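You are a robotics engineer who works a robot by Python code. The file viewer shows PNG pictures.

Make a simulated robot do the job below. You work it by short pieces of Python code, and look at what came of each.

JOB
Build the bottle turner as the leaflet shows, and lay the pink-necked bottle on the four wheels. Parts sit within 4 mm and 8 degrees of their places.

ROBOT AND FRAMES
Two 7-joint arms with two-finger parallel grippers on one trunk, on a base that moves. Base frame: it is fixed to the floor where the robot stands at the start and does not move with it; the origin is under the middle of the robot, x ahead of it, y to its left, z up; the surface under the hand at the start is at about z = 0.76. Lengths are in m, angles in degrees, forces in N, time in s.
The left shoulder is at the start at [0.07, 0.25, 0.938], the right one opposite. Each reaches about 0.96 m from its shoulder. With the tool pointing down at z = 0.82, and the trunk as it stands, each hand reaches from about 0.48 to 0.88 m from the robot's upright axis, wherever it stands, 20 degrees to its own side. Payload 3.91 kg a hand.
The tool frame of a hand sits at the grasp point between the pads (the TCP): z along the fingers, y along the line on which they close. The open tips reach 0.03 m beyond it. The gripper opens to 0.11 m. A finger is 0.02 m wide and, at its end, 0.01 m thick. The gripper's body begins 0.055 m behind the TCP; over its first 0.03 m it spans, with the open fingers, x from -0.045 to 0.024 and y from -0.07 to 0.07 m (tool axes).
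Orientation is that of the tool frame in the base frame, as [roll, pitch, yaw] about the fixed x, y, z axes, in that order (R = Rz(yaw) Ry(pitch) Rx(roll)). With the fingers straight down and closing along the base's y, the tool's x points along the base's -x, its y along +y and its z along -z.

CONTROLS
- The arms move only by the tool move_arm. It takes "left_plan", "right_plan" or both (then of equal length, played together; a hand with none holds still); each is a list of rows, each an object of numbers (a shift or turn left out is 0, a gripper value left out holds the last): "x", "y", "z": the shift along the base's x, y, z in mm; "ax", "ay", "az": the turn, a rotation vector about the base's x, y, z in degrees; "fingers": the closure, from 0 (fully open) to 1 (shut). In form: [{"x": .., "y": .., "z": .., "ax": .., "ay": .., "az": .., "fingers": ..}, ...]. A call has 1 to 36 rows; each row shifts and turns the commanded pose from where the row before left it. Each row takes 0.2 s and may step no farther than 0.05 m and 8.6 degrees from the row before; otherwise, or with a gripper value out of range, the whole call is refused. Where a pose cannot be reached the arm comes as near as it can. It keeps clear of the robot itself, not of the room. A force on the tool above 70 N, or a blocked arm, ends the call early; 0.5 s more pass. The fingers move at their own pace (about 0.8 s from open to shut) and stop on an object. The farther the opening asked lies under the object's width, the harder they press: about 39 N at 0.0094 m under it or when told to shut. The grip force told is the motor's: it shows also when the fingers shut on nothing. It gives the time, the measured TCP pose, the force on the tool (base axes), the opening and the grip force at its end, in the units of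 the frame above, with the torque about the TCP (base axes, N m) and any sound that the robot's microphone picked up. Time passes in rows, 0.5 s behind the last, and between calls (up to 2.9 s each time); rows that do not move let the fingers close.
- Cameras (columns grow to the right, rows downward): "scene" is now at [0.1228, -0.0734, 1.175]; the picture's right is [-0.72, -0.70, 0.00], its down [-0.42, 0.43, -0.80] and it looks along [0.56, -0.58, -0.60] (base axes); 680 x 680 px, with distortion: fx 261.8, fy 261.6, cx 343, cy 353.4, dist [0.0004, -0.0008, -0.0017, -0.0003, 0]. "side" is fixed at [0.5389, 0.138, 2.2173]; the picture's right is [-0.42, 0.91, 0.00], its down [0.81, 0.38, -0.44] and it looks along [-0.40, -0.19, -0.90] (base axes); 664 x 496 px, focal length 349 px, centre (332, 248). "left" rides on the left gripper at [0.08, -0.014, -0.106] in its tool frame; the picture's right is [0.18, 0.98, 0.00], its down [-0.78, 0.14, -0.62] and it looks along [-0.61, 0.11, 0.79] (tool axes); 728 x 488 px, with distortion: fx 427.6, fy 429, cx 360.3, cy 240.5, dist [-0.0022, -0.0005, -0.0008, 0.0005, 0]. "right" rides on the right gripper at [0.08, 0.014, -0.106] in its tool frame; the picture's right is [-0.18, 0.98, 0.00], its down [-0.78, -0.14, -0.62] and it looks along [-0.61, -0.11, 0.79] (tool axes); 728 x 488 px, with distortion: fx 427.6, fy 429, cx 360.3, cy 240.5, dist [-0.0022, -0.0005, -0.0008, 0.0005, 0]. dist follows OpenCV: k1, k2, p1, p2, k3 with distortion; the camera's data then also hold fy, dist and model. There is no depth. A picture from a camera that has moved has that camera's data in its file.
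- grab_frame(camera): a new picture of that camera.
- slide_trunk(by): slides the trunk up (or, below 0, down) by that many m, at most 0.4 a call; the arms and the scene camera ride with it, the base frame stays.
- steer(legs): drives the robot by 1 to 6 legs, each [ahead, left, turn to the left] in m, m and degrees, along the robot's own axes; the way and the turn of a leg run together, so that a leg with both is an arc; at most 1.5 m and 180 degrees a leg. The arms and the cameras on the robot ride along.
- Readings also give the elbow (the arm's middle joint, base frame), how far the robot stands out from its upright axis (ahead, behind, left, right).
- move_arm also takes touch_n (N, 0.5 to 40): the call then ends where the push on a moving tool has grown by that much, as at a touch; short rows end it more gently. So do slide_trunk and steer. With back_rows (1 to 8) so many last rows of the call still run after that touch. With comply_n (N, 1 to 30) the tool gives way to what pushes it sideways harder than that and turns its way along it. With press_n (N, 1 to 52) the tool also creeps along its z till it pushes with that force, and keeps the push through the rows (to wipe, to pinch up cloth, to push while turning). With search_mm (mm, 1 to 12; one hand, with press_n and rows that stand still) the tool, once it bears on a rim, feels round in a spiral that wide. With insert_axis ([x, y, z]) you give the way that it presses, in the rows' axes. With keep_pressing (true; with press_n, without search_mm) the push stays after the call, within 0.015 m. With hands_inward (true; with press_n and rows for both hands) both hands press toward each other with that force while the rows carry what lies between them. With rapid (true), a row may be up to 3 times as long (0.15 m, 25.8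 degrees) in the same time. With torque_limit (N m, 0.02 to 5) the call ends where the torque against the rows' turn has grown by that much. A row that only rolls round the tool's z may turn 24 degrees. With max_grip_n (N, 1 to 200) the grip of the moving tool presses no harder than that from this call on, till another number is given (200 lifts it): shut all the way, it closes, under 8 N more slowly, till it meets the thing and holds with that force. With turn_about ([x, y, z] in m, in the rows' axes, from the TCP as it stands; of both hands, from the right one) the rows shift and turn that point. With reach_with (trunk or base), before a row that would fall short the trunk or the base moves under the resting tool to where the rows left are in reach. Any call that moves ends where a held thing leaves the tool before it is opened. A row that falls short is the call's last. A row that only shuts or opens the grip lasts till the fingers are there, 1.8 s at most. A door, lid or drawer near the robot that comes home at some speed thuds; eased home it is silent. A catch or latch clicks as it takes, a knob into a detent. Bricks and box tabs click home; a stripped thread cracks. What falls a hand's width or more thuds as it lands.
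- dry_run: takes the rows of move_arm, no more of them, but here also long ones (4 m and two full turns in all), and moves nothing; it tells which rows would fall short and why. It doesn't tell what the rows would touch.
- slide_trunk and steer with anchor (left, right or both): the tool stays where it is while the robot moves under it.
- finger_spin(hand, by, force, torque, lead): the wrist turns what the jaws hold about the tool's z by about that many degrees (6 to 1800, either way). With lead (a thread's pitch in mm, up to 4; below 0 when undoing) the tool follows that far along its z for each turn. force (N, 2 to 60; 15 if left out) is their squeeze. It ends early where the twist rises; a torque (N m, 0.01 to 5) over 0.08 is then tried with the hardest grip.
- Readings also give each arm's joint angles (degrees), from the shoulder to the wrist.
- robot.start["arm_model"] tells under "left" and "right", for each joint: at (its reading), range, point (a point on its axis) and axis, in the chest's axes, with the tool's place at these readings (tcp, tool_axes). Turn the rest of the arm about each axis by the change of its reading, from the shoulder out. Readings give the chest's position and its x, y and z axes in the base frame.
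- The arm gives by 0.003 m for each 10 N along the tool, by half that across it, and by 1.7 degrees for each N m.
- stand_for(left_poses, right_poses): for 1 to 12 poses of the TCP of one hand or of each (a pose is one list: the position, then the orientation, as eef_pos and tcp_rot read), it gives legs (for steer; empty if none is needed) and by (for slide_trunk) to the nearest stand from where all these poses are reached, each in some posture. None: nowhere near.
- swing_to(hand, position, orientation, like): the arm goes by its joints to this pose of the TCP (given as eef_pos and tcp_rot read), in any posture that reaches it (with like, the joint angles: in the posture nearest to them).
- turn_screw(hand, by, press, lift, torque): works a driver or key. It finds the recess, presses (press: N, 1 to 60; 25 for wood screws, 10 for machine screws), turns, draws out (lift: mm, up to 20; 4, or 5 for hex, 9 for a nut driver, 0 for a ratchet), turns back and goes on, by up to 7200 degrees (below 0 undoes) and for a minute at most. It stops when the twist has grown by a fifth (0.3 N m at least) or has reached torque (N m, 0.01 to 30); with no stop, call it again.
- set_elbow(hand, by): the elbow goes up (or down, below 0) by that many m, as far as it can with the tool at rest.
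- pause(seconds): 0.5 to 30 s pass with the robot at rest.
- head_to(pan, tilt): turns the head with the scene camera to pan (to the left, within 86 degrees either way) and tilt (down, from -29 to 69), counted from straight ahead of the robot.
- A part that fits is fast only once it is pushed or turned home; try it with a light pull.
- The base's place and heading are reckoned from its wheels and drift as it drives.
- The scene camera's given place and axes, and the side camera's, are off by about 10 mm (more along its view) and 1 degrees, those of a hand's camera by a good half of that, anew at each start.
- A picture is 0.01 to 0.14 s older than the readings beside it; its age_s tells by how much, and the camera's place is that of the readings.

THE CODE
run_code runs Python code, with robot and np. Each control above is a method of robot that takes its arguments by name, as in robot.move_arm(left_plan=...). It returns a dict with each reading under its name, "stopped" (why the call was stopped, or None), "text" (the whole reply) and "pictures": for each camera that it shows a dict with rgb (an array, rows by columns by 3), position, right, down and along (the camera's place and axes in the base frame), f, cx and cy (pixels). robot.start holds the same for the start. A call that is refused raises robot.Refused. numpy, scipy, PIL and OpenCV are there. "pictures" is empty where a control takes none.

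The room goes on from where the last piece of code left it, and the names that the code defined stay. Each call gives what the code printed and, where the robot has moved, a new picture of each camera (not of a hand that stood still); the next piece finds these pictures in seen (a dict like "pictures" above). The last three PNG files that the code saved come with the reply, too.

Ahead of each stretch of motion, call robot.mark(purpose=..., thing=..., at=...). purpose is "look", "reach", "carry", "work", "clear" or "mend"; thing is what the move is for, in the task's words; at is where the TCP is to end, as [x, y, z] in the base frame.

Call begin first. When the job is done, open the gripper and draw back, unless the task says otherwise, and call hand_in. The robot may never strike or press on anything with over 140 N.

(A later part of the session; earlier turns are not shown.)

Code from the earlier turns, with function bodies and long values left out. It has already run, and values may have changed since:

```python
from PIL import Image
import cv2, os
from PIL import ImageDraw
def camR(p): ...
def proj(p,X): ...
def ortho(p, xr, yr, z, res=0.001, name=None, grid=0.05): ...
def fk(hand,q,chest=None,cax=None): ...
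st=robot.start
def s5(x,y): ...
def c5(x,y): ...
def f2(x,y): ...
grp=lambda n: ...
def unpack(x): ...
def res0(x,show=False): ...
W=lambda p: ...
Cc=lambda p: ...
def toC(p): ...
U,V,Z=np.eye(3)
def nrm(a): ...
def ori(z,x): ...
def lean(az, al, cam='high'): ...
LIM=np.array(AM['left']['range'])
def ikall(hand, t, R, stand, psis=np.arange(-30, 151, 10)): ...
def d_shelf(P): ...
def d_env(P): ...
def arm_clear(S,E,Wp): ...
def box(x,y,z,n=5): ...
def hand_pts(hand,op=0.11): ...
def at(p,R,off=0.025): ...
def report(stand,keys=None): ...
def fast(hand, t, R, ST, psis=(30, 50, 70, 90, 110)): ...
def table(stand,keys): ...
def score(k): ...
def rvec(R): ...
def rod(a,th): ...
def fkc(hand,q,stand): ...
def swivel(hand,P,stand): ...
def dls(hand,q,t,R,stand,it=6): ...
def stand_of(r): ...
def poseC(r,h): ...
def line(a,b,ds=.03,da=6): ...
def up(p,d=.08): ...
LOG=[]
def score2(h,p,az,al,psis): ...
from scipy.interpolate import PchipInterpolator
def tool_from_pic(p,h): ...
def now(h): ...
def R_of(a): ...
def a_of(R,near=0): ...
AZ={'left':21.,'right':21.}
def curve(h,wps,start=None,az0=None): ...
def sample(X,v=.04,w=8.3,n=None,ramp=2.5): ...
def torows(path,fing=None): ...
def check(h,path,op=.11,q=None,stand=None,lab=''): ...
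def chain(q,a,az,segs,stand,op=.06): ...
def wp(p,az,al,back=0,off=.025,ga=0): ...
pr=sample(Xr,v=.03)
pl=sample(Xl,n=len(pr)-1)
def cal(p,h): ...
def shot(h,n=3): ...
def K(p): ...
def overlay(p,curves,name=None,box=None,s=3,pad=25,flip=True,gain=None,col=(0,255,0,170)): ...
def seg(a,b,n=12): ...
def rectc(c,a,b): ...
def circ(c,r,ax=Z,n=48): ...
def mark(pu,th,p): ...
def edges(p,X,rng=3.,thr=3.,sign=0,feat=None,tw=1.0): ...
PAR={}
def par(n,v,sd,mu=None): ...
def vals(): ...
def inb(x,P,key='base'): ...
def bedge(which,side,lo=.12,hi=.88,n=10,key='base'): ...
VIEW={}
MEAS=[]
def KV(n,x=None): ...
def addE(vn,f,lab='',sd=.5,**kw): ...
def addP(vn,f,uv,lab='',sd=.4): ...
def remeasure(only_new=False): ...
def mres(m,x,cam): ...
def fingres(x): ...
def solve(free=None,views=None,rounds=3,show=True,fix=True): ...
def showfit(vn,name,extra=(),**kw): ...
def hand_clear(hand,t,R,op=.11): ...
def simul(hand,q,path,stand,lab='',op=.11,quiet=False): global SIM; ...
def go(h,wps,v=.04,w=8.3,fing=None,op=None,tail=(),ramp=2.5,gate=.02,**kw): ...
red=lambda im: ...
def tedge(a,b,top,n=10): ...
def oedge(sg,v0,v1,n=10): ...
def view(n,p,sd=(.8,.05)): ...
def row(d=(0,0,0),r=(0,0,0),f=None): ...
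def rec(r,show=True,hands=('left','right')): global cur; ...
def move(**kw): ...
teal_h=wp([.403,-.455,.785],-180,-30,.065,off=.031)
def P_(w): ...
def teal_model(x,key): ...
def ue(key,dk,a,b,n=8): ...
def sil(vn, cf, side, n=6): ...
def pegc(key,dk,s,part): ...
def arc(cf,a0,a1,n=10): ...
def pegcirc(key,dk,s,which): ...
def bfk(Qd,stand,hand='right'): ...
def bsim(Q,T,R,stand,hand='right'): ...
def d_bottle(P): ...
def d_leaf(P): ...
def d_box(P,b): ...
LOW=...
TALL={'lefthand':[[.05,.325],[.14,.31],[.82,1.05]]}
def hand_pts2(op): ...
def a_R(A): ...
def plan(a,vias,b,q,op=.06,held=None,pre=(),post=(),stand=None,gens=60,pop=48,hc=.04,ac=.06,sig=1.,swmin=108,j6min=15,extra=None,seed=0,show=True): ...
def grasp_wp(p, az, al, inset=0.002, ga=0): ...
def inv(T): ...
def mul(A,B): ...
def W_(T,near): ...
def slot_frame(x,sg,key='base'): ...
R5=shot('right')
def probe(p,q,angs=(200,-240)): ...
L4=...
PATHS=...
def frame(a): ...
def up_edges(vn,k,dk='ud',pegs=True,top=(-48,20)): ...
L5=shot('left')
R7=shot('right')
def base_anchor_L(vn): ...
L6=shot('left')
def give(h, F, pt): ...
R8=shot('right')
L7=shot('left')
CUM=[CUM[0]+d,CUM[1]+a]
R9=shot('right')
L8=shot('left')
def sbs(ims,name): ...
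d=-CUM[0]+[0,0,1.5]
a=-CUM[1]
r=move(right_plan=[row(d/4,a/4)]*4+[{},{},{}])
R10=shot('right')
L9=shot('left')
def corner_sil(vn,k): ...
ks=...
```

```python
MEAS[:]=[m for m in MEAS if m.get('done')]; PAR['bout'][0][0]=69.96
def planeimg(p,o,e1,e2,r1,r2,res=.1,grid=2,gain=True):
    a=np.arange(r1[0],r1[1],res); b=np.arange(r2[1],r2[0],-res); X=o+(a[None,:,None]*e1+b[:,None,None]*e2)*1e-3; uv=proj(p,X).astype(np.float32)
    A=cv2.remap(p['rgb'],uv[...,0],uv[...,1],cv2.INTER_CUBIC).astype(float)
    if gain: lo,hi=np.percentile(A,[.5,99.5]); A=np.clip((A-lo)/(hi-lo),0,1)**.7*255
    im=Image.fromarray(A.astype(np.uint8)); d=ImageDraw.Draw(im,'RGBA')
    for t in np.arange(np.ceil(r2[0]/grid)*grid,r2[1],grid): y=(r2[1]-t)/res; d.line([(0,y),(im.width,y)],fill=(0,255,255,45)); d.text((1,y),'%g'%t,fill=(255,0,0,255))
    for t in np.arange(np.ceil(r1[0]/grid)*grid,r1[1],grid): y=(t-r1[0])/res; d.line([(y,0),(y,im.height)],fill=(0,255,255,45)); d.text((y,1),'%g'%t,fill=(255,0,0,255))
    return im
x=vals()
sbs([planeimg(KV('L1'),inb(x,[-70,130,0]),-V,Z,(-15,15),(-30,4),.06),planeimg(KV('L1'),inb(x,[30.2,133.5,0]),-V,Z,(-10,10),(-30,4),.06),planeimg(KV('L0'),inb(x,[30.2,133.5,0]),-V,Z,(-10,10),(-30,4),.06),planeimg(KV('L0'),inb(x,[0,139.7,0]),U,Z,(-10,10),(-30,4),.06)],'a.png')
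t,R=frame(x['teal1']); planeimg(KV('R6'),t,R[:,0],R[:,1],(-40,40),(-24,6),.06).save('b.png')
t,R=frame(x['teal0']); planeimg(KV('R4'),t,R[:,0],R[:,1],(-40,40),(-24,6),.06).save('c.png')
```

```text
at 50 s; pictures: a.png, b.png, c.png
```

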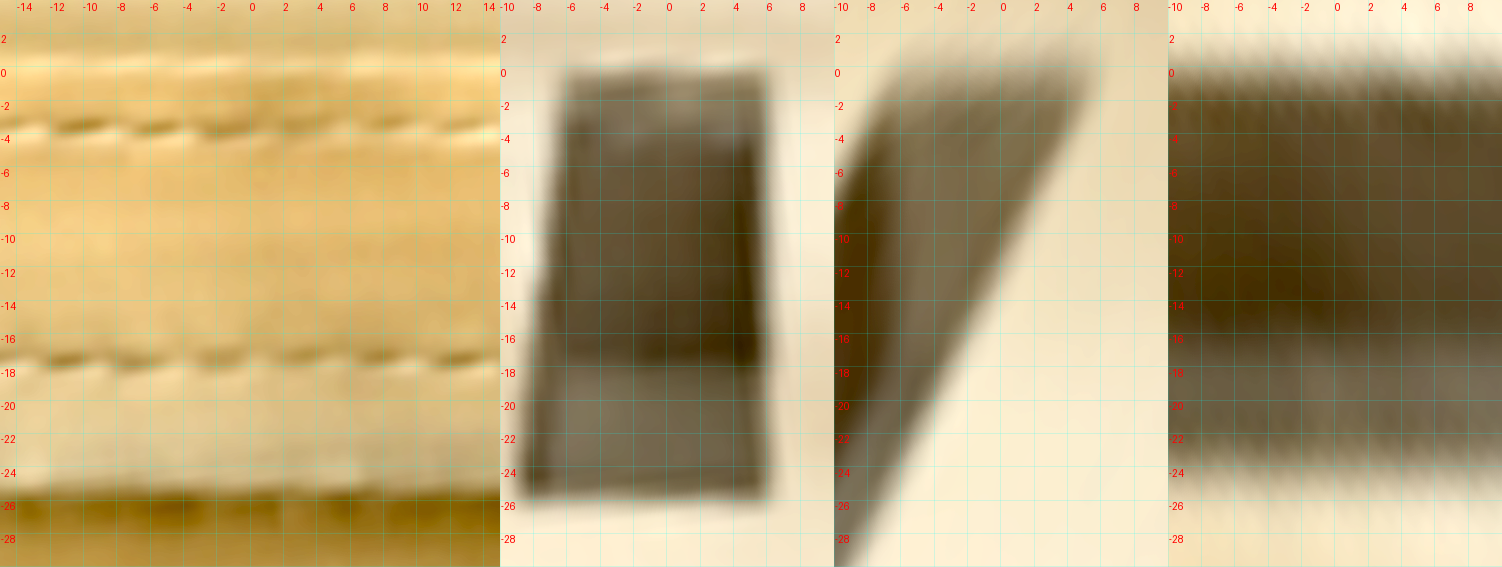

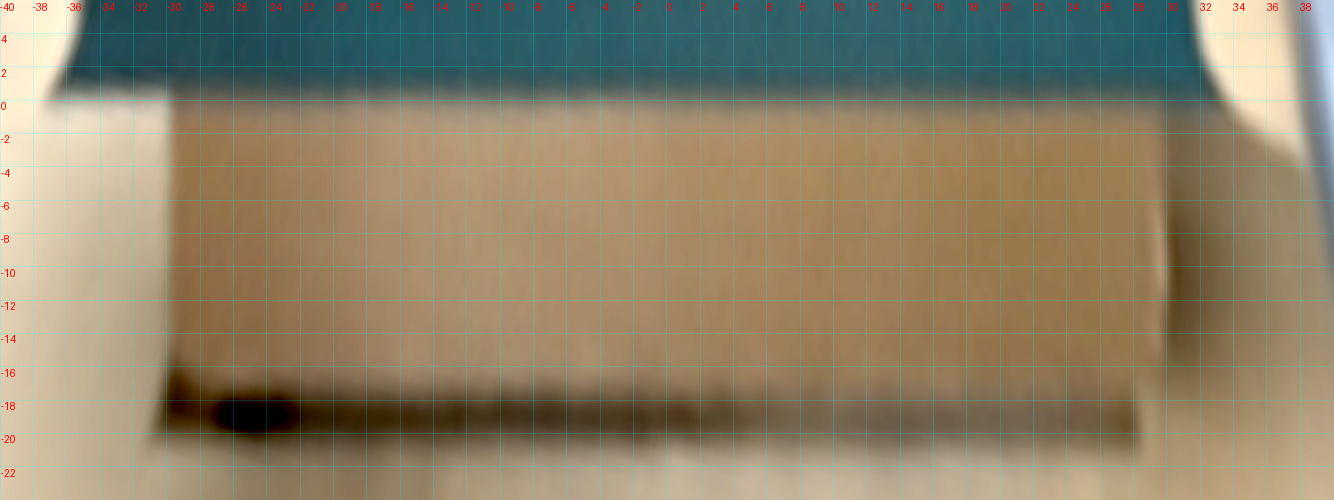

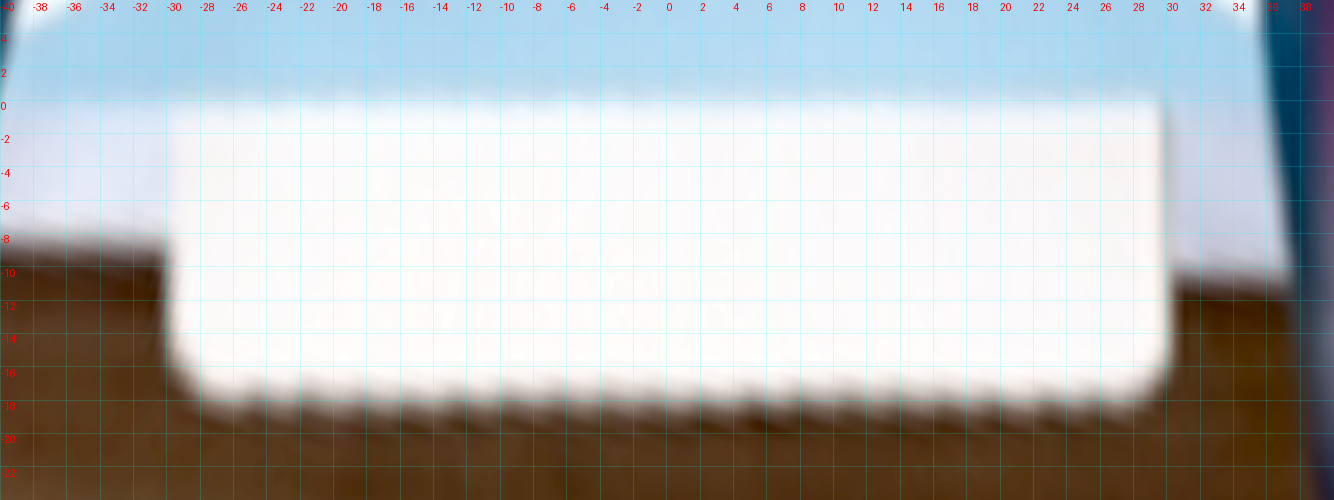

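```python
def fkpos(l,h='right'): return Cc(fk(h,l[h+'_joint angles'],np.array(l['chest position']),l['chest axes'])[0])
for l in LOG[-6:]: print(fkpos(l)*1000,Cc(l['right_eef_pos'])*1000,l['chest position'])
ims=[]
for vn,pic,z in [('R7',R7,801.3),('R8',R8,785.5),('R9',R9,785.5),('R10',R10,787.8)]:
    view(vn,pic); k='teal_'+vn
    T=mul(tool_from_pic(pic,'right'),mul(inv(tool_from_pic(R5,'right')),frame(vals()['teal0'])))
    par(k,np.r_[T[0]*1000,rvec(T[1]@np.stack([U,Z,-V],1).T),1],np.array([3,3,3,1,1,1,.001]))
    up_edges(vn,k); MEAS[:]=[m for m in MEAS if not(m['v']==vn and m['lab'] in('ax','tb','ts','sh'))]
    addE(vn,ue(k,'ud',lambda d:[-35.5,0,0],lambda d:[-32,0,0],4),'sh2',rng=2); addE(vn,ue(k,'ud',lambda d:[-26,0,0],lambda d:[26,0,0]),'sh',rng=2,feat=lambda im:100*(im[...,0]-im[...,2])/(im.sum(2)+1)*3)
    solve(free=[k],views=[vn],show=False,fix=False); print(vn,PAR[k][0].round(2))
    t,R=frame(vals()[k]); ims.append(planeimg(KV(vn),t,R[:,0],R[:,1],(-38,38),(-22,-12) if vn=='R7' else (-7,4),.055))
o=Image.new('RGB',(ims[0].width,sum(i.height for i in ims))); y_=0
for i in ims: o.paste(i,(0,y_)); y_+=i.height
o.save('a.png'); MEAS[:]=[m for m in MEAS if m.get('done')]
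```

```text
[468.7303 199.3968 851.3722] [469.9515 199.8825 849.2   ] [0.0054, 0.0001, 1.4391]
[466.5401 201.8552 844.7438] [466.5736 203.0809 842.3   ] [0.0055, -0.0001, 1.439]
[468.6693 201.623  827.4781] [467.6668 201.359  826.2   ] [0.0056, 0.0007, 1.4391]
[467.0749 201.8705 827.4836] [467.5228 201.7322 826.6   ] [0.0033, 0.0001, 1.439]
[466.2425 201.6518 827.0545] [467.6161 201.7682 825.8   ] [0.0005, -0.0011, 1.4395]
[467.812  202.5082 830.4185] [467.9254 201.2444 828.    ] [0.0061, 0.0012, 1.44]
R7 [467.39 234.86 801.8   -0.12  -0.42   0.02   1.  ]
R8 [468.09 232.5  783.9   -0.4   -0.15  -0.01   1.  ]
R9 [467.3  233.73 784.06   0.2   -0.19  -0.12   1.  ]
R10 [468.44 233.94 786.19   0.46  -0.4   -0.28   1.  ]
at 50 s; pictures: a.png
```

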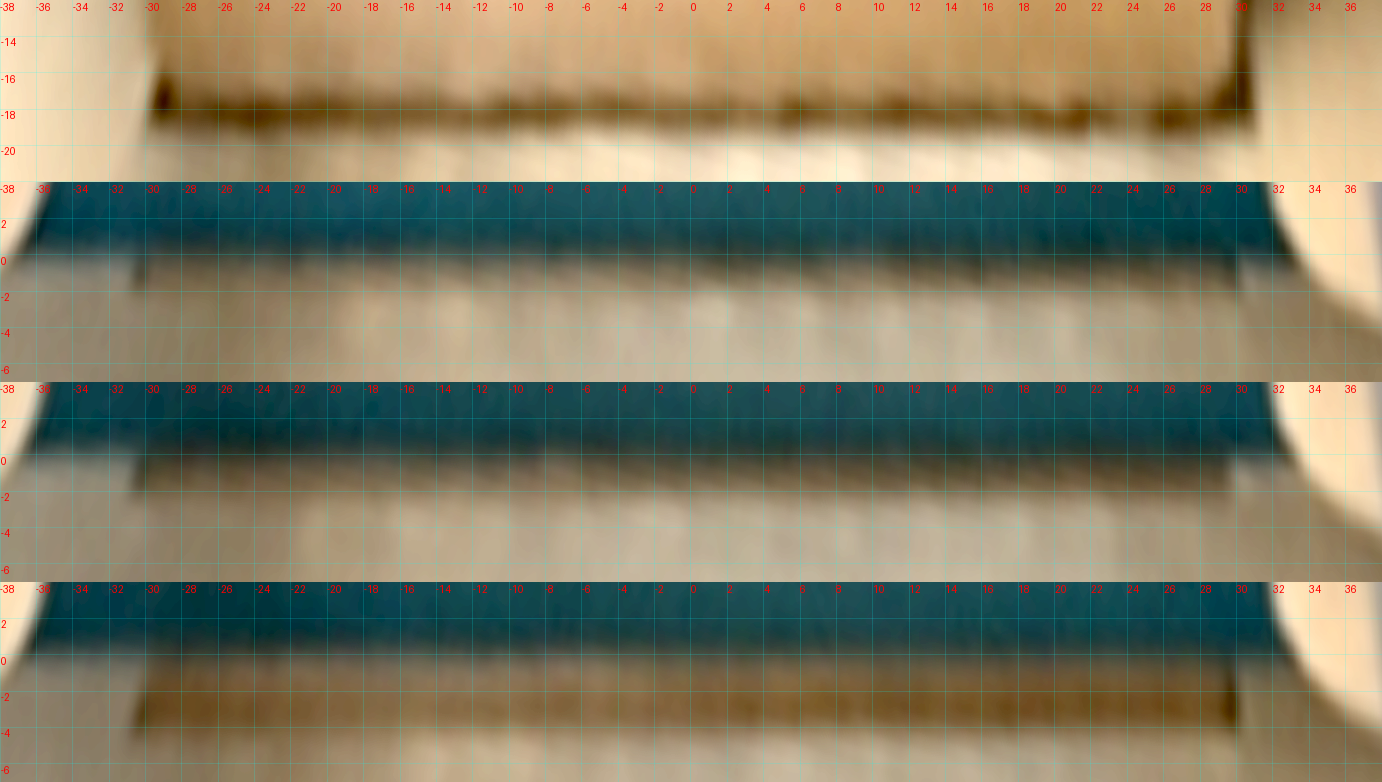

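```python
d=np.array([.5,-0.6,-18.0]); a=np.array([-3.0,.15,0])
r=move(right_plan=[row([0,0,-1.5])]+[row(d/7,a/7)]*7+[{},{},{}]); CUM=[d,a]
R11=shot('right'); L10=shot('left'); overlay(K(R11),[],'b.png',box=(240,110,560,290),s=4,gain=.7)
sbs([overlay(K(l),[],box=(315,120,445,290),s=5) for l in (L8,L10)],'a.png')
```

```text
t 52.9 stop None
  right [0.4693 0.2009 0.8112] q [  55   17 -126   69  -95  -19  -17] sw 117 F [ 0.6 -2.9  6.4] T [ 0.16 -0.07  0.  ] op 0.0789 38.3
at 53 s; pictures: scene, right, side, b.png, a.png
```

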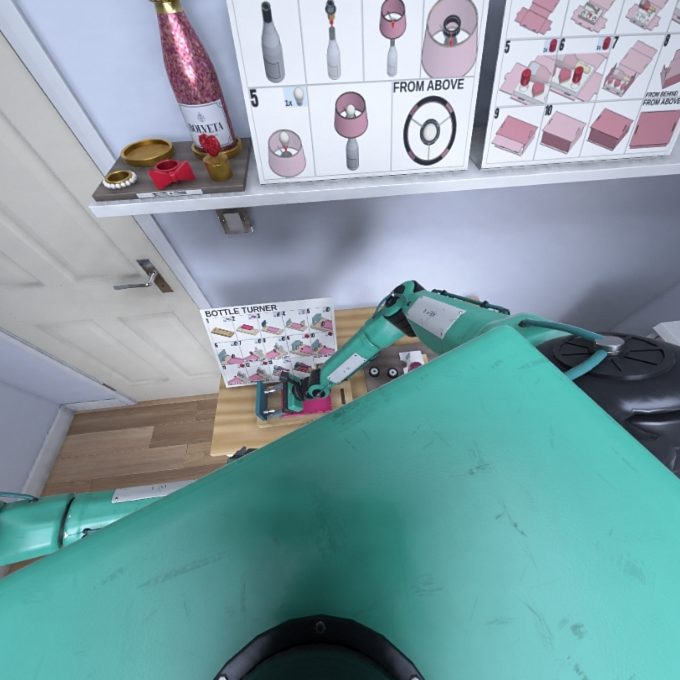

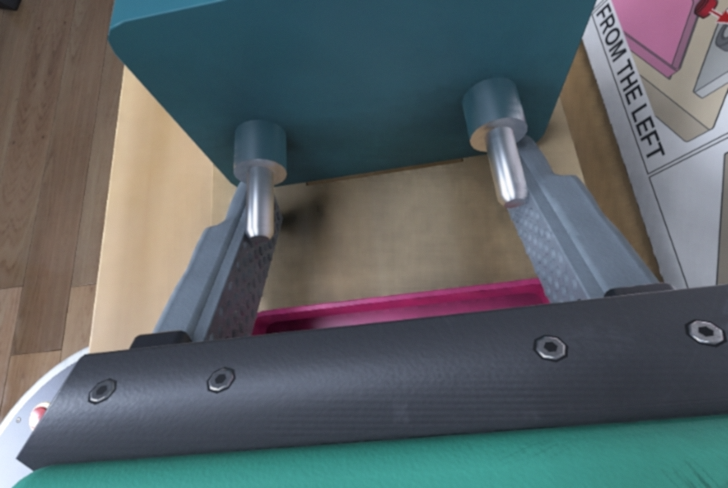

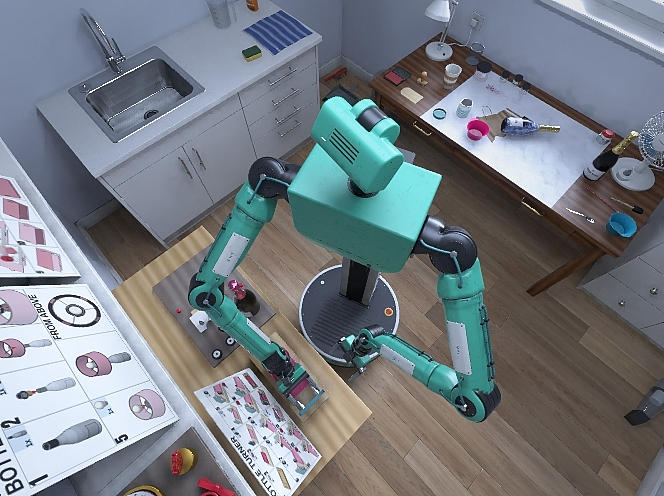

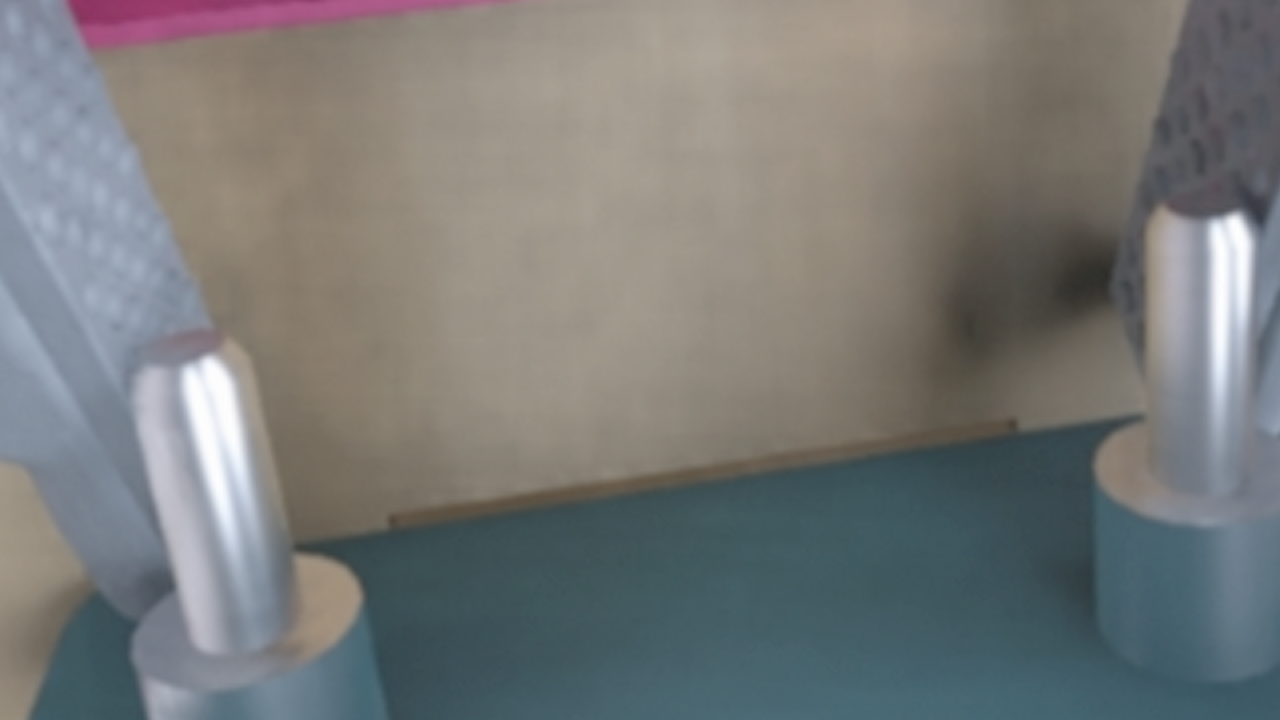

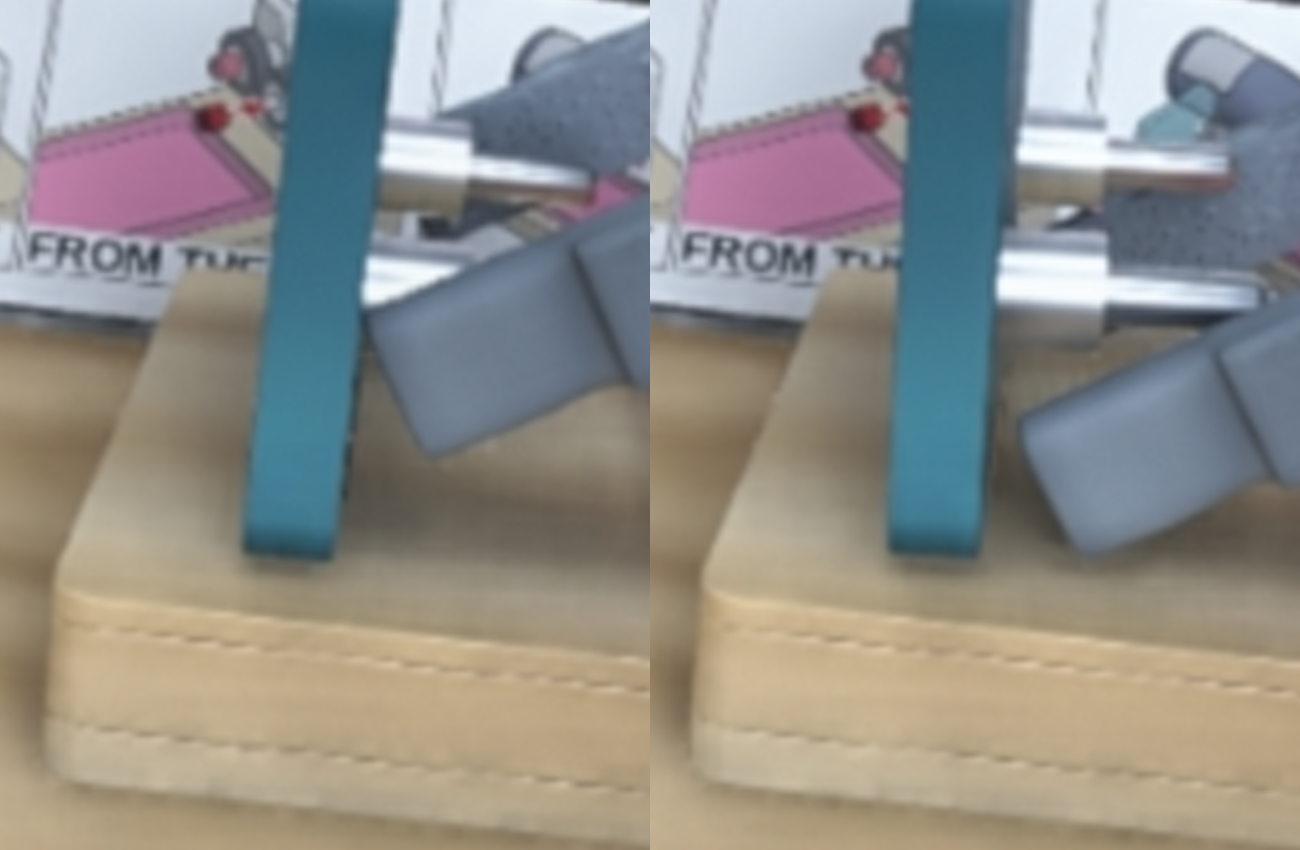

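```python
mark('clear','teal upright',[.468,.16,.86])
r=move(right_plan=[row(f=0),{}]); HELD=None
R12=shot('right'); L11=shot('left'); overlay(K(R12),[],'b.png',box=(200,60,560,290),s=4,gain=.7)
sbs([overlay(K(l),[],box=(315,120,445,290),s=5) for l in (L6,L11)],'a.png')
```

```text
t 54.1 stop None
  right [0.4692 0.2014 0.8113] q [  55   17 -126   69  -95  -19  -17] sw 117 F [ 0.  -0.2 -0.2] T [-0.02 -0.03  0.01] op 0.1098 0.1
at 54 s; pictures: scene, right, side, b.png, a.png
```

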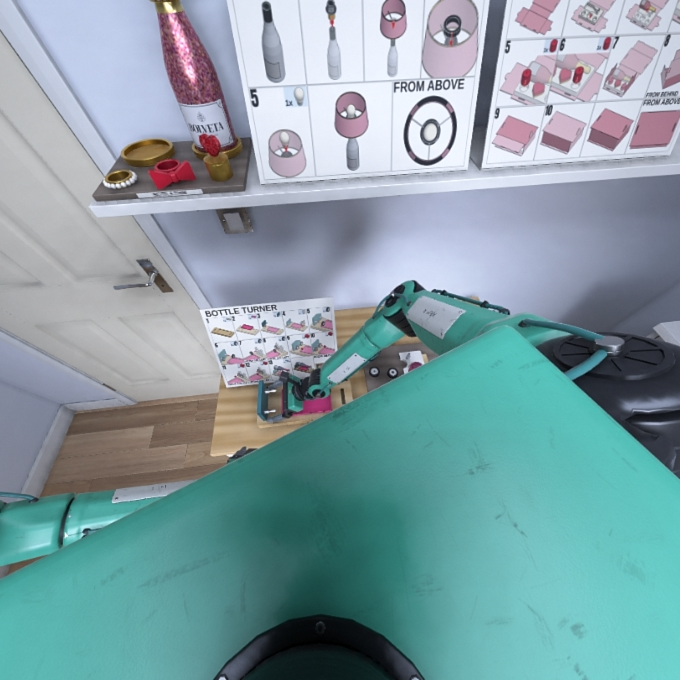

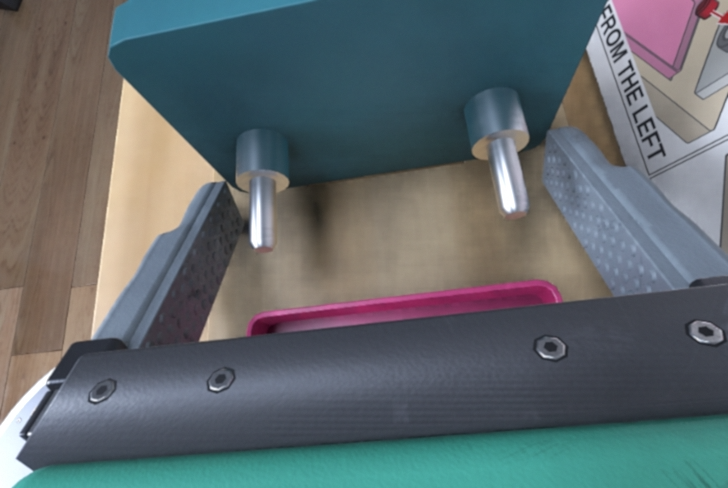

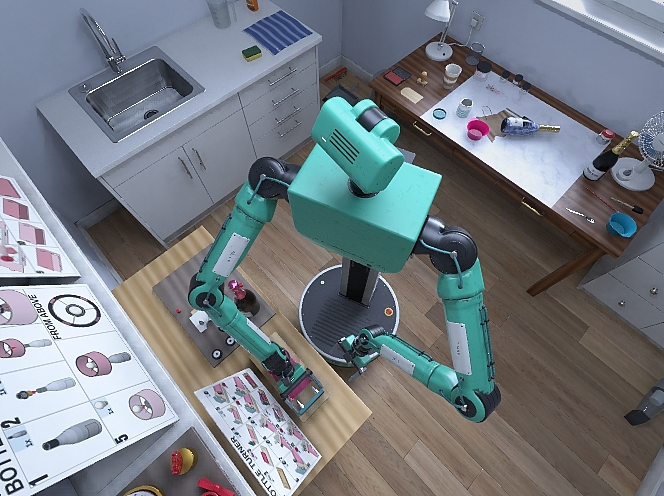

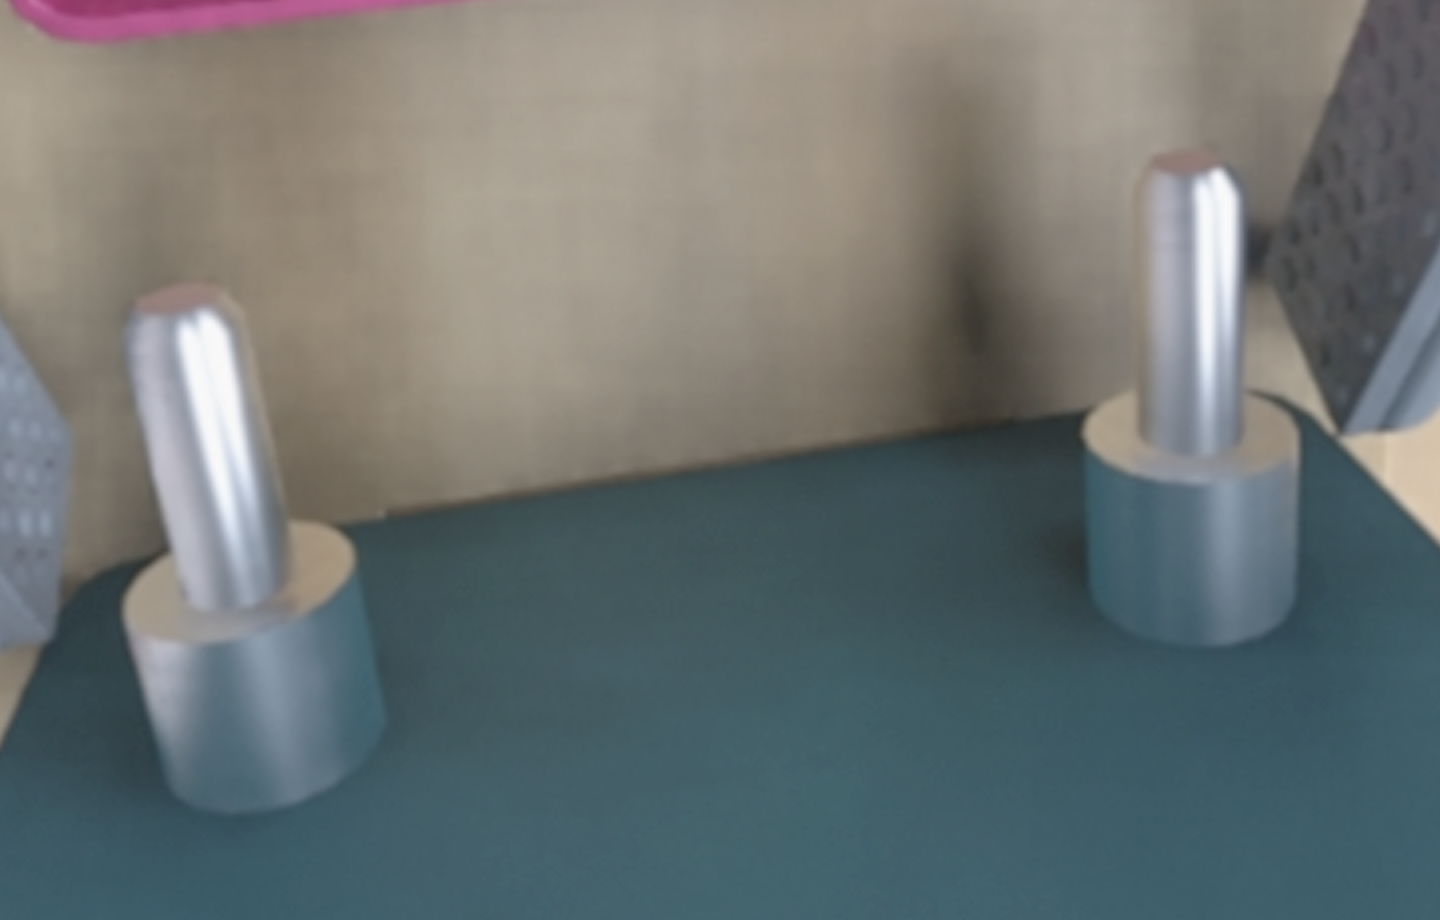

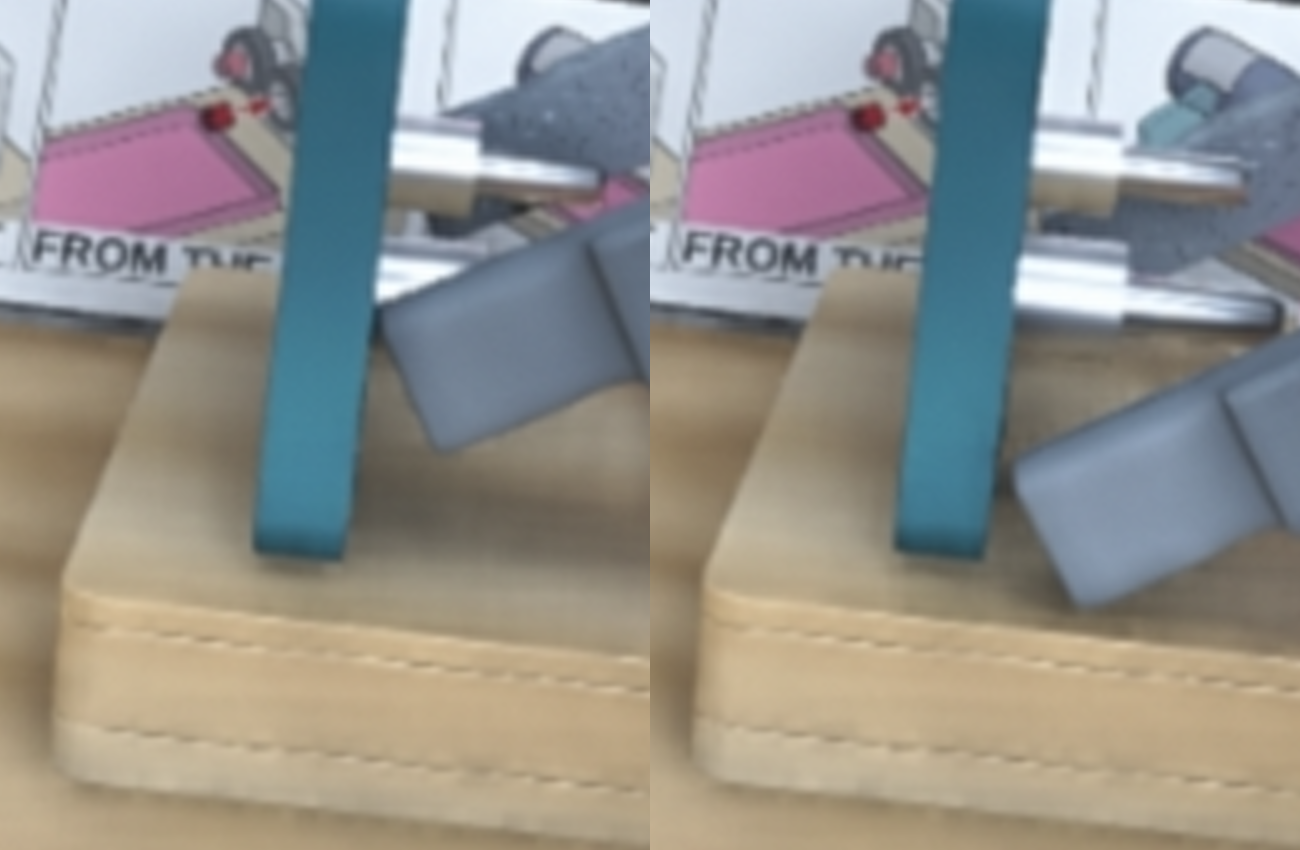

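```python
def dls2(q,path,stand,w,lam,k,mg,hand='right'):
    q=np.array(q,float)
    for t,R in path:
        for it in range(8):
            t0,R0,P,A=fkc(hand,q,stand); e=np.r_[t-t0,np.radians(rvec(R@R0.T))]
            if np.linalg.norm(e)<3e-4 and it: break
            J=np.vstack([np.cross(A,t0-P).T,A.T]); Jw=J*w; dq=np.degrees(w*(Jw.T@np.linalg.solve(Jw@Jw.T+lam*np.eye(6),e)))
            if it==0 and k:
                n=np.linalg.svd(J)[2][-1]; mid=LIM.mean(1); half=(LIM[:,1]-LIM[:,0])/2; s=(q-mid)/half
                dq=dq+n*(n@(-k*np.sign(s)*abs(s)**mg))
            q=np.clip(q+dq,LIM[:,0],LIM[:,1])
    return q
def lp(i,h='right'): return poseC(LOG[i],h)
print([(i,l['clock']) for i,l in enumerate(LOG)])
DATA=[('right',LOG[2]['right_joint angles'],pr[1:],LOG[3]['right_joint angles']),('left',LOG[2]['left_joint angles'],pl[1:],LOG[3]['left_joint angles']),
('right',LOG[4]['right_joint angles'],sample(curve('right',[[.597,-.476,.865,-8,0],[.593,-.39,.892,-60,0],[.585,-.29,.895,-92,0],[.56,-.19,.895,-105,0],[.50,-.06,.885,-104,0],[.471,.05,.86,-92,0],[.4685,.0675,.828,-90.2,0]],lp(4),0))[1:],LOG[5]['right_joint angles']),
('right',LOG[7]['right_joint angles'],sample(curve('right',[[.468,.062,.86,-90,0],[.50,-.05,.895,-100,0],[.565,-.19,.905,-112,0],[.57,-.33,.90,-145,-12],teal_h],lp(7),-90))[1:],LOG[8]['right_joint angles'])]+[('right',)+p_ for p_ in PATHS]
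for w,lam,k,mg in [(1,1e-4,0,1),(1,3e-3,0,1),(1.2,1e-4,0,1),(1,1e-4,1,3),(1,1e-4,3,7),(1,1e-4,10,13),(1,1e-4,20,21)]:
    print(w,lam,k,mg,[ (dls2(q,pa,stand_of(cur),np.r_[1,1,1,1,w,w,w],lam,k,mg,h)-qe)[[2,4]].round(1).tolist() for h,q,pa,qe in DATA])
ortho(KV('R0'),(0.5,0.64),(-0.39,-0.24),0.782,0.00015,'a.png',grid=0.01)
```

```text
[(0, 6.5), (1, 7.8), (2, 9.9), (3, 13.9), (4, 16.3), (5, 22.2), (6, 24.6), (7, 25.4), (8, 30.7), (9, 33.2), (10, 38.5), (11, 40.4), (12, 42.5), (13, 45.7), (14, 47.1), (15, 48.8), (16, 50.3), (17, 52.9), (18, 54.1)]
1 0.0001 0 1 [[-23.8, 13.4], [-0.8, 0.5], [-0.4, -0.0], [-1.5, 0.5], [-8.2, -2.8], [1.5, 0.0]]
1 0.003 0 1 [[-23.5, 13.2], [-0.7, 0.5], [0.1, -0.2], [-1.5, 0.5], [-5.3, -2.4], [0.1, 1.2]]
1.2 0.0001 0 1 [[-25.2, 14.4], [0.3, 0.5], [2.2, -1.1], [-3.7, 1.3], [-10.5, -2.9], [0.8, 0.6]]
1 0.0001 1 3 [[-22.2, 12.3], [1.7, 0.5], [4.2, -2.0], [2.6, -0.7], [-13.1, -2.9], [2.4, -0.6]]
1 0.0001 3 7 [[-17.3, 9.3], [1.7, 0.5], [5.6, -2.6], [3.7, -1.1], [-12.7, -2.9], [2.9, -1.0]]
1 0.0001 10 13 [[-9.0, 5.2], [1.6, 0.5], [5.4, -2.5], [2.9, -0.8], [-10.2, -2.9], [3.2, -1.3]]
1 0.0001 20 21 [[-9.2, 5.3], [0.4, 0.5], [3.5, -1.7], [0.1, 0.0], [-8.0, -2.8], [2.4, -0.7]]
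at 54 s; pictures: a.png
```

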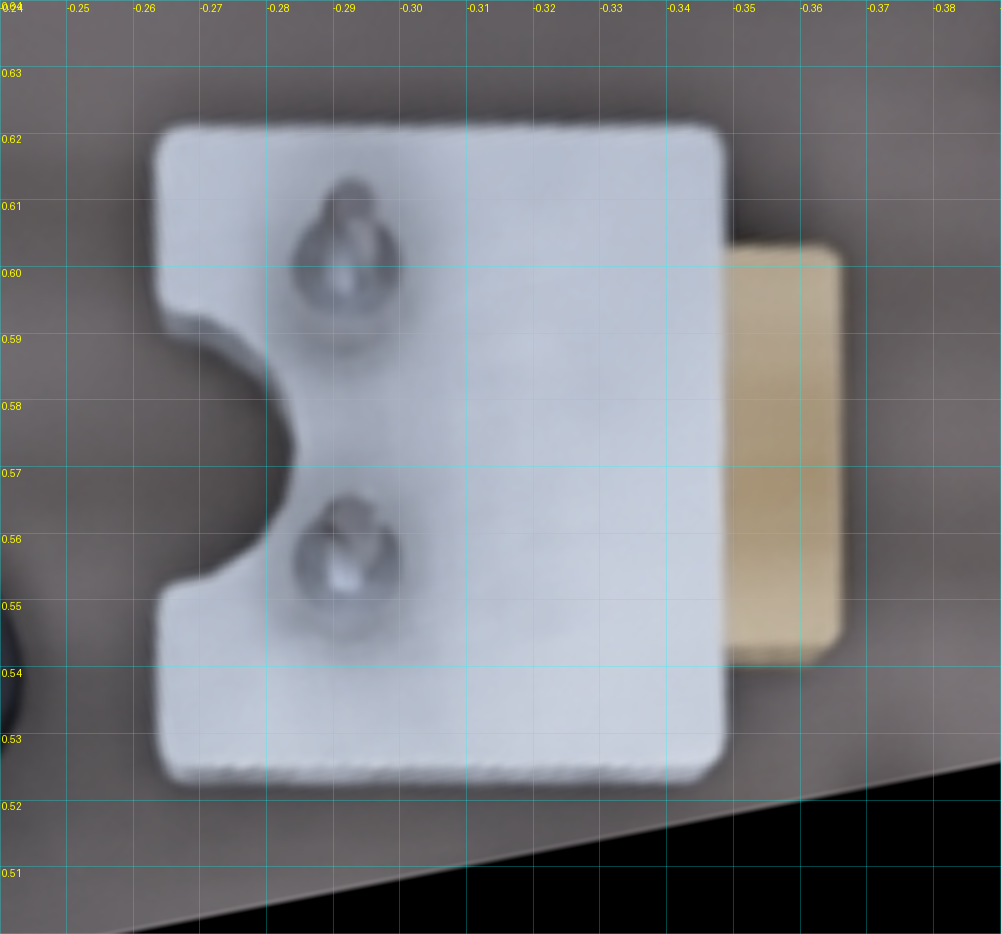

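```python
par('grey0',[573,-348.7,782,0],np.array([2,2,.5,1])); par('gd',[48,85.5,22,57.3,8,13.4,4,35.6],np.array([.5,1,.5,1,.05,.3,.05,.3]))
TALL['teal']=[[.41,.527],[.196,.246],[.7,.864]]
x=vals(); G=grasp_wp(inb(x,[0,36,-10],'grey0'),-270,35,inset=0); INH=mul(inv(P_(G)),frame(x['grey0'])); PL=W_(mul(slot_frame(x,-1),inv(INH)),-90); print(G,PL)
def backoff(w,d,up=0): return np.r_[w[:3]-R_of(w[3:])[:,2]*d+Z*up,w[3:]]
def here(h='right'): t,R=now(h); return np.r_[t,a_of(R,AZ[h])]
a=here(); H=backoff(G,.04,.02)
wps,qe=plan(a,[[.48,.06,.93,-110,40,-15],[.56,-.17,.93,-160,0],[.59,-.27,.9,-230,15]],H,cur['right_joint angles'],op=.11,pre=[a+[0,-.04,.035,0,0,0]],ac=.055)
qg=check('right',line(P_(H),P_(G)),q=qe)
HG=box((-.048,.048),(-.018,.086),(-.012,0),3)@INH[1].T+INH[0]; gp=LOW.pop('greypegs')
wps2,qe2=plan(G,[[.575,-.25,.9,-230,15],[.53,-.12,.92,-150,-15],[.48,0,.89,-105,-45]],PL+[0,0,.026,0,0,0],qg,op=.1,held=HG,pre=[G+[0,0,.035,0,0,0]],post=[PL+[0,0,.045,0,0,0]],ac=.055); LOW['greypegs']=gp
```

```text
[   0.573    -0.3035    0.8018 -270.       35.        0.    ] [  0.468   -0.0025   0.8299 -90.1724 -55.      -0.    ]
len 31.1 bend 0.9 hand 0.008 low 0.000 arm [0.035 0.02  0.04 ] err 0.000 dq 9 j3min -127
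   end [  51.   51. -102.   85.   51.  -81.  -16.] sw 104
   end [ 49.  51. -99.  85.  49. -82. -17.] sw 102
   end [  54.   51. -106.   85.   52.  -79.  -15.] sw 107
cost 65.9
[[   0.468    0.161    0.845  -90.271   57.499   -0.061]
 [   0.524    0.127    0.918 -114.826   57.563  -19.026]
 [   0.553   -0.061    0.928 -196.338   38.902   -7.996]
 [   0.567   -0.192    0.888 -248.8     35.481   -2.439]
 [   0.573   -0.281    0.855 -270.      35.       0.   ]]
r n=1    [  47   48 -103   75   50  -74  -18] sw 107 arm 0.052 hand 0.049@0 err 0.000
len 29.1 bend 1.2 hand 0.014 low 0.000 arm [0.052 0.053 0.049] err 0.026 dq 10 j3min -138
   end [  66.    1. -138.   65.   91.  -92. -172.] sw 131
   end [  68.   -2. -143.   65.   96.  -89. -172.] sw 137
   end [  64.    3. -134.   65.   86.  -95. -172.] sw 125
cost 55.3
[[   0.573   -0.304    0.837 -270.      35.       0.   ]
 [   0.579   -0.16     0.919 -236.085   27.7     -0.365]
 [   0.535   -0.08     0.912 -157.021    4.091   -4.88 ]
 [   0.498   -0.048    0.9   -128.873  -20.356   -4.925]
 [   0.468   -0.002    0.875  -90.172  -55.      -0.   ]
 [   0.468   -0.002    0.856  -90.172  -55.      -0.   ]]
at 54 s; pictures: none, as the robot has not moved
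```

```python
def plan(a,vias,b,q,op=.06,held=None,pre=(),post=(),stand=None,gens=70,pop=48,hc=.04,ac=.055,sig=1.,j6=15,extra=None,seed=0,show=True):
    stand=stand or stand_of(cur); f6=lambda w: np.r_[w,[0]*(6-len(w))]
    fixa=[f6(a)]+[f6(w) for w in pre]; fixb=[f6(w) for w in post]+[f6(b)]; m=np.array([f6(w) for w in vias]).ravel(); nv=len(vias)
    sc=np.tile([.02,.025,.02,9,9,7],nv)*sig; HP=hand_pts2(op) if held is None else np.vstack([hand_pts2(op),held]); N=36
    _,_,P,A=fkc('right',q,stand); J=np.vstack([np.cross(A,P[5]-P).T,A.T]); nul=np.linalg.svd(J)[2][-1]
    def ev(Xs,det=False):
        Y=[]
        for x in Xs:
            Pw=np.vstack(fixa+[x.reshape(nv,6)]+fixb); d=np.diff(Pw,axis=0); s=np.r_[0,np.cumsum(np.hypot(np.linalg.norm(d[:,:3],axis=1)/.04,np.linalg.norm(d[:,3:],axis=1)/8)+1e-6)]
            Y.append(PchipInterpolator(s,Pw)(np.linspace(0,s[-1],N)))
        Y=np.array(Y); n=len(Y); T=Y[...,:3]; R=a_R(Y[...,3:]); Yn=Y/np.array([.04]*3+[8]*3)
        d=np.diff(Yn,axis=1); length=np.linalg.norm(d[...,:3],axis=2).sum(1)+.7*np.linalg.norm(d[...,3:],axis=2).sum(1); bend=(np.diff(Yn,2,axis=1)**2).sum((1,2))
        Pts=(T[:,:,None]+HP@R.transpose(0,1,3,2)).reshape(-1,3); mn=lambda d: d.reshape(n,N,-1).min(2)
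        s=np.cumsum(np.c_[np.zeros(n),np.linalg.norm(np.diff(T,axis=1),axis=2)],1); s2=s[:,-1:]-s
        short=lambda c,lim,g: np.maximum(np.minimum(lim,np.minimum(c[:,:1]+g*s,c[:,-1:]+g*s2))-c,0).max(1)
        cb=mn(d_bottle(Pts)); cf=mn(d_leaf(Pts)); sh={k:short(mn(d_box(Pts,v)),.025,.12) for k,v in {**TALL,**LOW}.items()}; sh['bottle']=short(cb,hc,.08); sh['leaf']=short(cf,hc,.08)
        cost=length+1.5*bend+1500*sum(sh.values())
        Q0=np.concatenate([np.tile(q+nul*k,(n,1)) for k in (0,8,-8)]); QS,PS,ER=bsim(Q0,np.tile(T,(3,1,1)),np.tile(R,(3,1,1,1)),stand)
        E=PS[:,:,3];Wp=PS[:,:,5]; ca=(d_env(np.stack([E+(Wp-E)*k for k in np.linspace(0,1,8)],2).reshape(-1,3))-.058).reshape(3*n,N,-1).min(2)
        mg=np.minimum(QS-LIM[:,0],LIM[:,1]-QS)-np.array([10,8,18,15,20,8,12]); mg=mg-np.minimum(mg[:,:1],0)
        c2=1000*np.maximum(ac-ca,0).max(1)+.5*np.maximum(-mg,0).max(1).sum(1)+600*ER.max(1)+.6*np.maximum(abs(np.diff(QS,axis=1)).max((1,2))-9,0)+.3*np.maximum(abs(j6)-np.sign(j6)*QS[:,-1,5],0)
        if extra: c2=c2+extra(QS)
        c2=c2.reshape(3,n); cost=cost+.5*c2.max(0)+.5*c2[0]
        if det:
            print('len %.1f bend %.1f bottle %.3f leaf %.3f'%(length[0],bend[0],cb.min(),cf.min()),{k:round(float(v[0]),3) for k,v in sh.items() if v[0]>.001},'arm',ca.min(1).round(3),'err %.3f'%ER.max(),'dq %.0f'%abs(np.diff(QS,axis=1)).max(),'j3min %.0f'%QS[0,:,2].min())
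            for i in range(3): print('   end',QS[i,-1].round(),'sw %.0f'%swivel('right',PS[i,-1],stand))
            return QS[0,-1]
        return cost
    rng=np.random.default_rng(seed); Cv=np.eye(len(m)); best=(ev([m])[0],m.copy()); mu=pop//4; w=np.log(mu+.5)-np.log(np.arange(1,mu+1)); w/=w.sum()
    for g_ in range(gens):
        Zs=rng.standard_normal((pop,len(m)))@np.linalg.cholesky(Cv+1e-6*np.eye(len(m))).T; c=ev(m+Zs*sc); i=np.argsort(c)[:mu]
        if c[i[0]]<best[0]: best=(c[i[0]],m+Zs[i[0]]*sc)
        Cv=.8*Cv+.2*(Zs[i].T*w)@Zs[i]; m=m+(w@Zs[i])*sc
    qe=ev([best[1]],True); wps=fixa[1:]+list(best[1].reshape(nv,6))+fixb
    if show: print('cost %.1f'%best[0]); print(np.array(wps).round(3))
    return wps,qe
wps,qe=plan(a,[[.46,.08,.93,-100,25,-15],[.54,-.12,.95,-150,0],[.59,-.25,.92,-220,15]],H,cur['right_joint angles'],op=.11,pre=[a+[0,-.04,.035,0,0,0]],j6=40)
qg=check('right',line(P_(H),P_(G)),q=qe); gp=LOW.pop('greypegs')
wps2,qe2=plan(G,[[.575,-.27,.9,-220,15],[.55,-.15,.92,-140,-10],[.48,-.02,.89,-100,-40]],PL+[0,0,.026,0,0,0],qg,op=.1,held=HG,pre=[G+[0,0,.035,0,0,0]],post=[PL+[0,0,.045,0,0,0]],j6=40); LOW['greypegs']=gp
```

```text
len 35.3 bend 1.2 bottle 0.049 leaf 0.038 {'teal': 0.005} arm [0.034 0.018 0.049] err 0.054 dq 27 j3min -142
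   end [  46.   52.  -95.   85. -132.   83.  162.] sw 100
   end [  46.   52.  -95.   85. -132.   83.  162.] sw 100
   end [  46.   52.  -94.   85. -133.   83.  162.] sw 99
cost 99.9
[[   0.468    0.161    0.845  -90.271   57.499   -0.061]
 [   0.473    0.082    0.922 -102.165   41.226  -24.54 ]
 [   0.532   -0.083    0.949 -157.578    9.713    4.112]
 [   0.598   -0.247    0.949 -221.323    9.002    0.412]
 [   0.573   -0.281    0.855 -270.      35.       0.   ]]
r n=1    [  43   48  -96   75 -134   76  160] sw 102 arm 0.049 hand 0.049@0 err 0.000
len 28.0 bend 1.0 bottle 0.040 leaf 0.040 {} arm [0.049 0.05  0.046] err 0.000 dq 8 j3min -121
   end [  58.    7. -121.   65. -105.  103.    5.] sw 112
   end [  60.    6. -125.   65. -102.  100.    6.] sw 116
   end [  56.    8. -117.   65. -109.  105.    5.] sw 107
cost 37.6
[[   0.573   -0.304    0.837 -270.      35.       0.   ]
 [   0.565   -0.254    0.887 -215.959    7.907    4.865]
 [   0.529   -0.165    0.906 -162.414  -15.774    3.877]
 [   0.495   -0.108    0.909 -124.613  -33.274    2.186]
 [   0.468   -0.002    0.875  -90.172  -55.      -0.   ]
 [   0.468   -0.002    0.856  -90.172  -55.      -0.   ]]
at 54 s; pictures: none, as the robot has not moved
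```

```python
RES=[]
for vi in ([[.48,.11,.93,-105,47,-25],[.52,-.05,.96,-115,15,-18],[.59,-.23,.93,-180,0,0]],[[.47,.12,.91,-100,45,-22],[.49,.0,.93,-105,10,-15],[.56,-.15,.92,-140,-5,0],[.59,-.26,.9,-205,8,0]]):
    RES.append(plan(a,vi,H,cur['right_joint angles'],op=.11,pre=[a+[0,-.04,.035,0,0,0]],j6=40,sig=.6,gens=90,ac=.05))
```

```text
len 34.7 bend 1.4 bottle 0.043 leaf 0.038 {'teal': 0.005} arm [0.037 0.021 0.046] err 0.011 dq 16 j3min -130
   end [  42.   52.  -88.   85. -135.   85.  160.] sw 95
   end [  42.   52.  -89.   85. -135.   85.  160.] sw 96
   end [  43.   52.  -89.   85. -135.   85.  160.] sw 96
cost 66.8
[[   0.468    0.161    0.845  -90.271   57.499   -0.061]
 [   0.525    0.119    0.967  -95.188   58.3     -8.396]
 [   0.573   -0.048    0.997  -98.942   39.909    0.321]
 [   0.597   -0.175    0.945 -168.926   19.442    4.428]
 [   0.573   -0.281    0.855 -270.      35.       0.   ]]
len 34.0 bend 1.5 bottle 0.045 leaf 0.038 {'teal': 0.005} arm [0.041 0.026 0.042] err 0.011 dq 11 j3min -135
   end [  40.   52.  -85.   85. -137.   86.  159.] sw 94
   end [  41.   52.  -87.   85. -136.   86.  159.] sw 94
   end [  40.   52.  -85.   85. -137.   86.  159.] sw 94
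cost 63.0
[[   0.468    0.161    0.845  -90.271   57.499   -0.061]
 [   0.507    0.124    0.906  -80.894   50.906    3.465]
 [   0.522   -0.006    0.933  -83.839   34.041    1.123]
 [   0.578   -0.133    0.914 -157.032   16.129    2.28 ]
 [   0.596   -0.21     0.902 -199.541   17.471   -1.119]
 [   0.573   -0.281    0.855 -270.      35.       0.   ]]
at 54 s; pictures: none, as the robot has not moved
```

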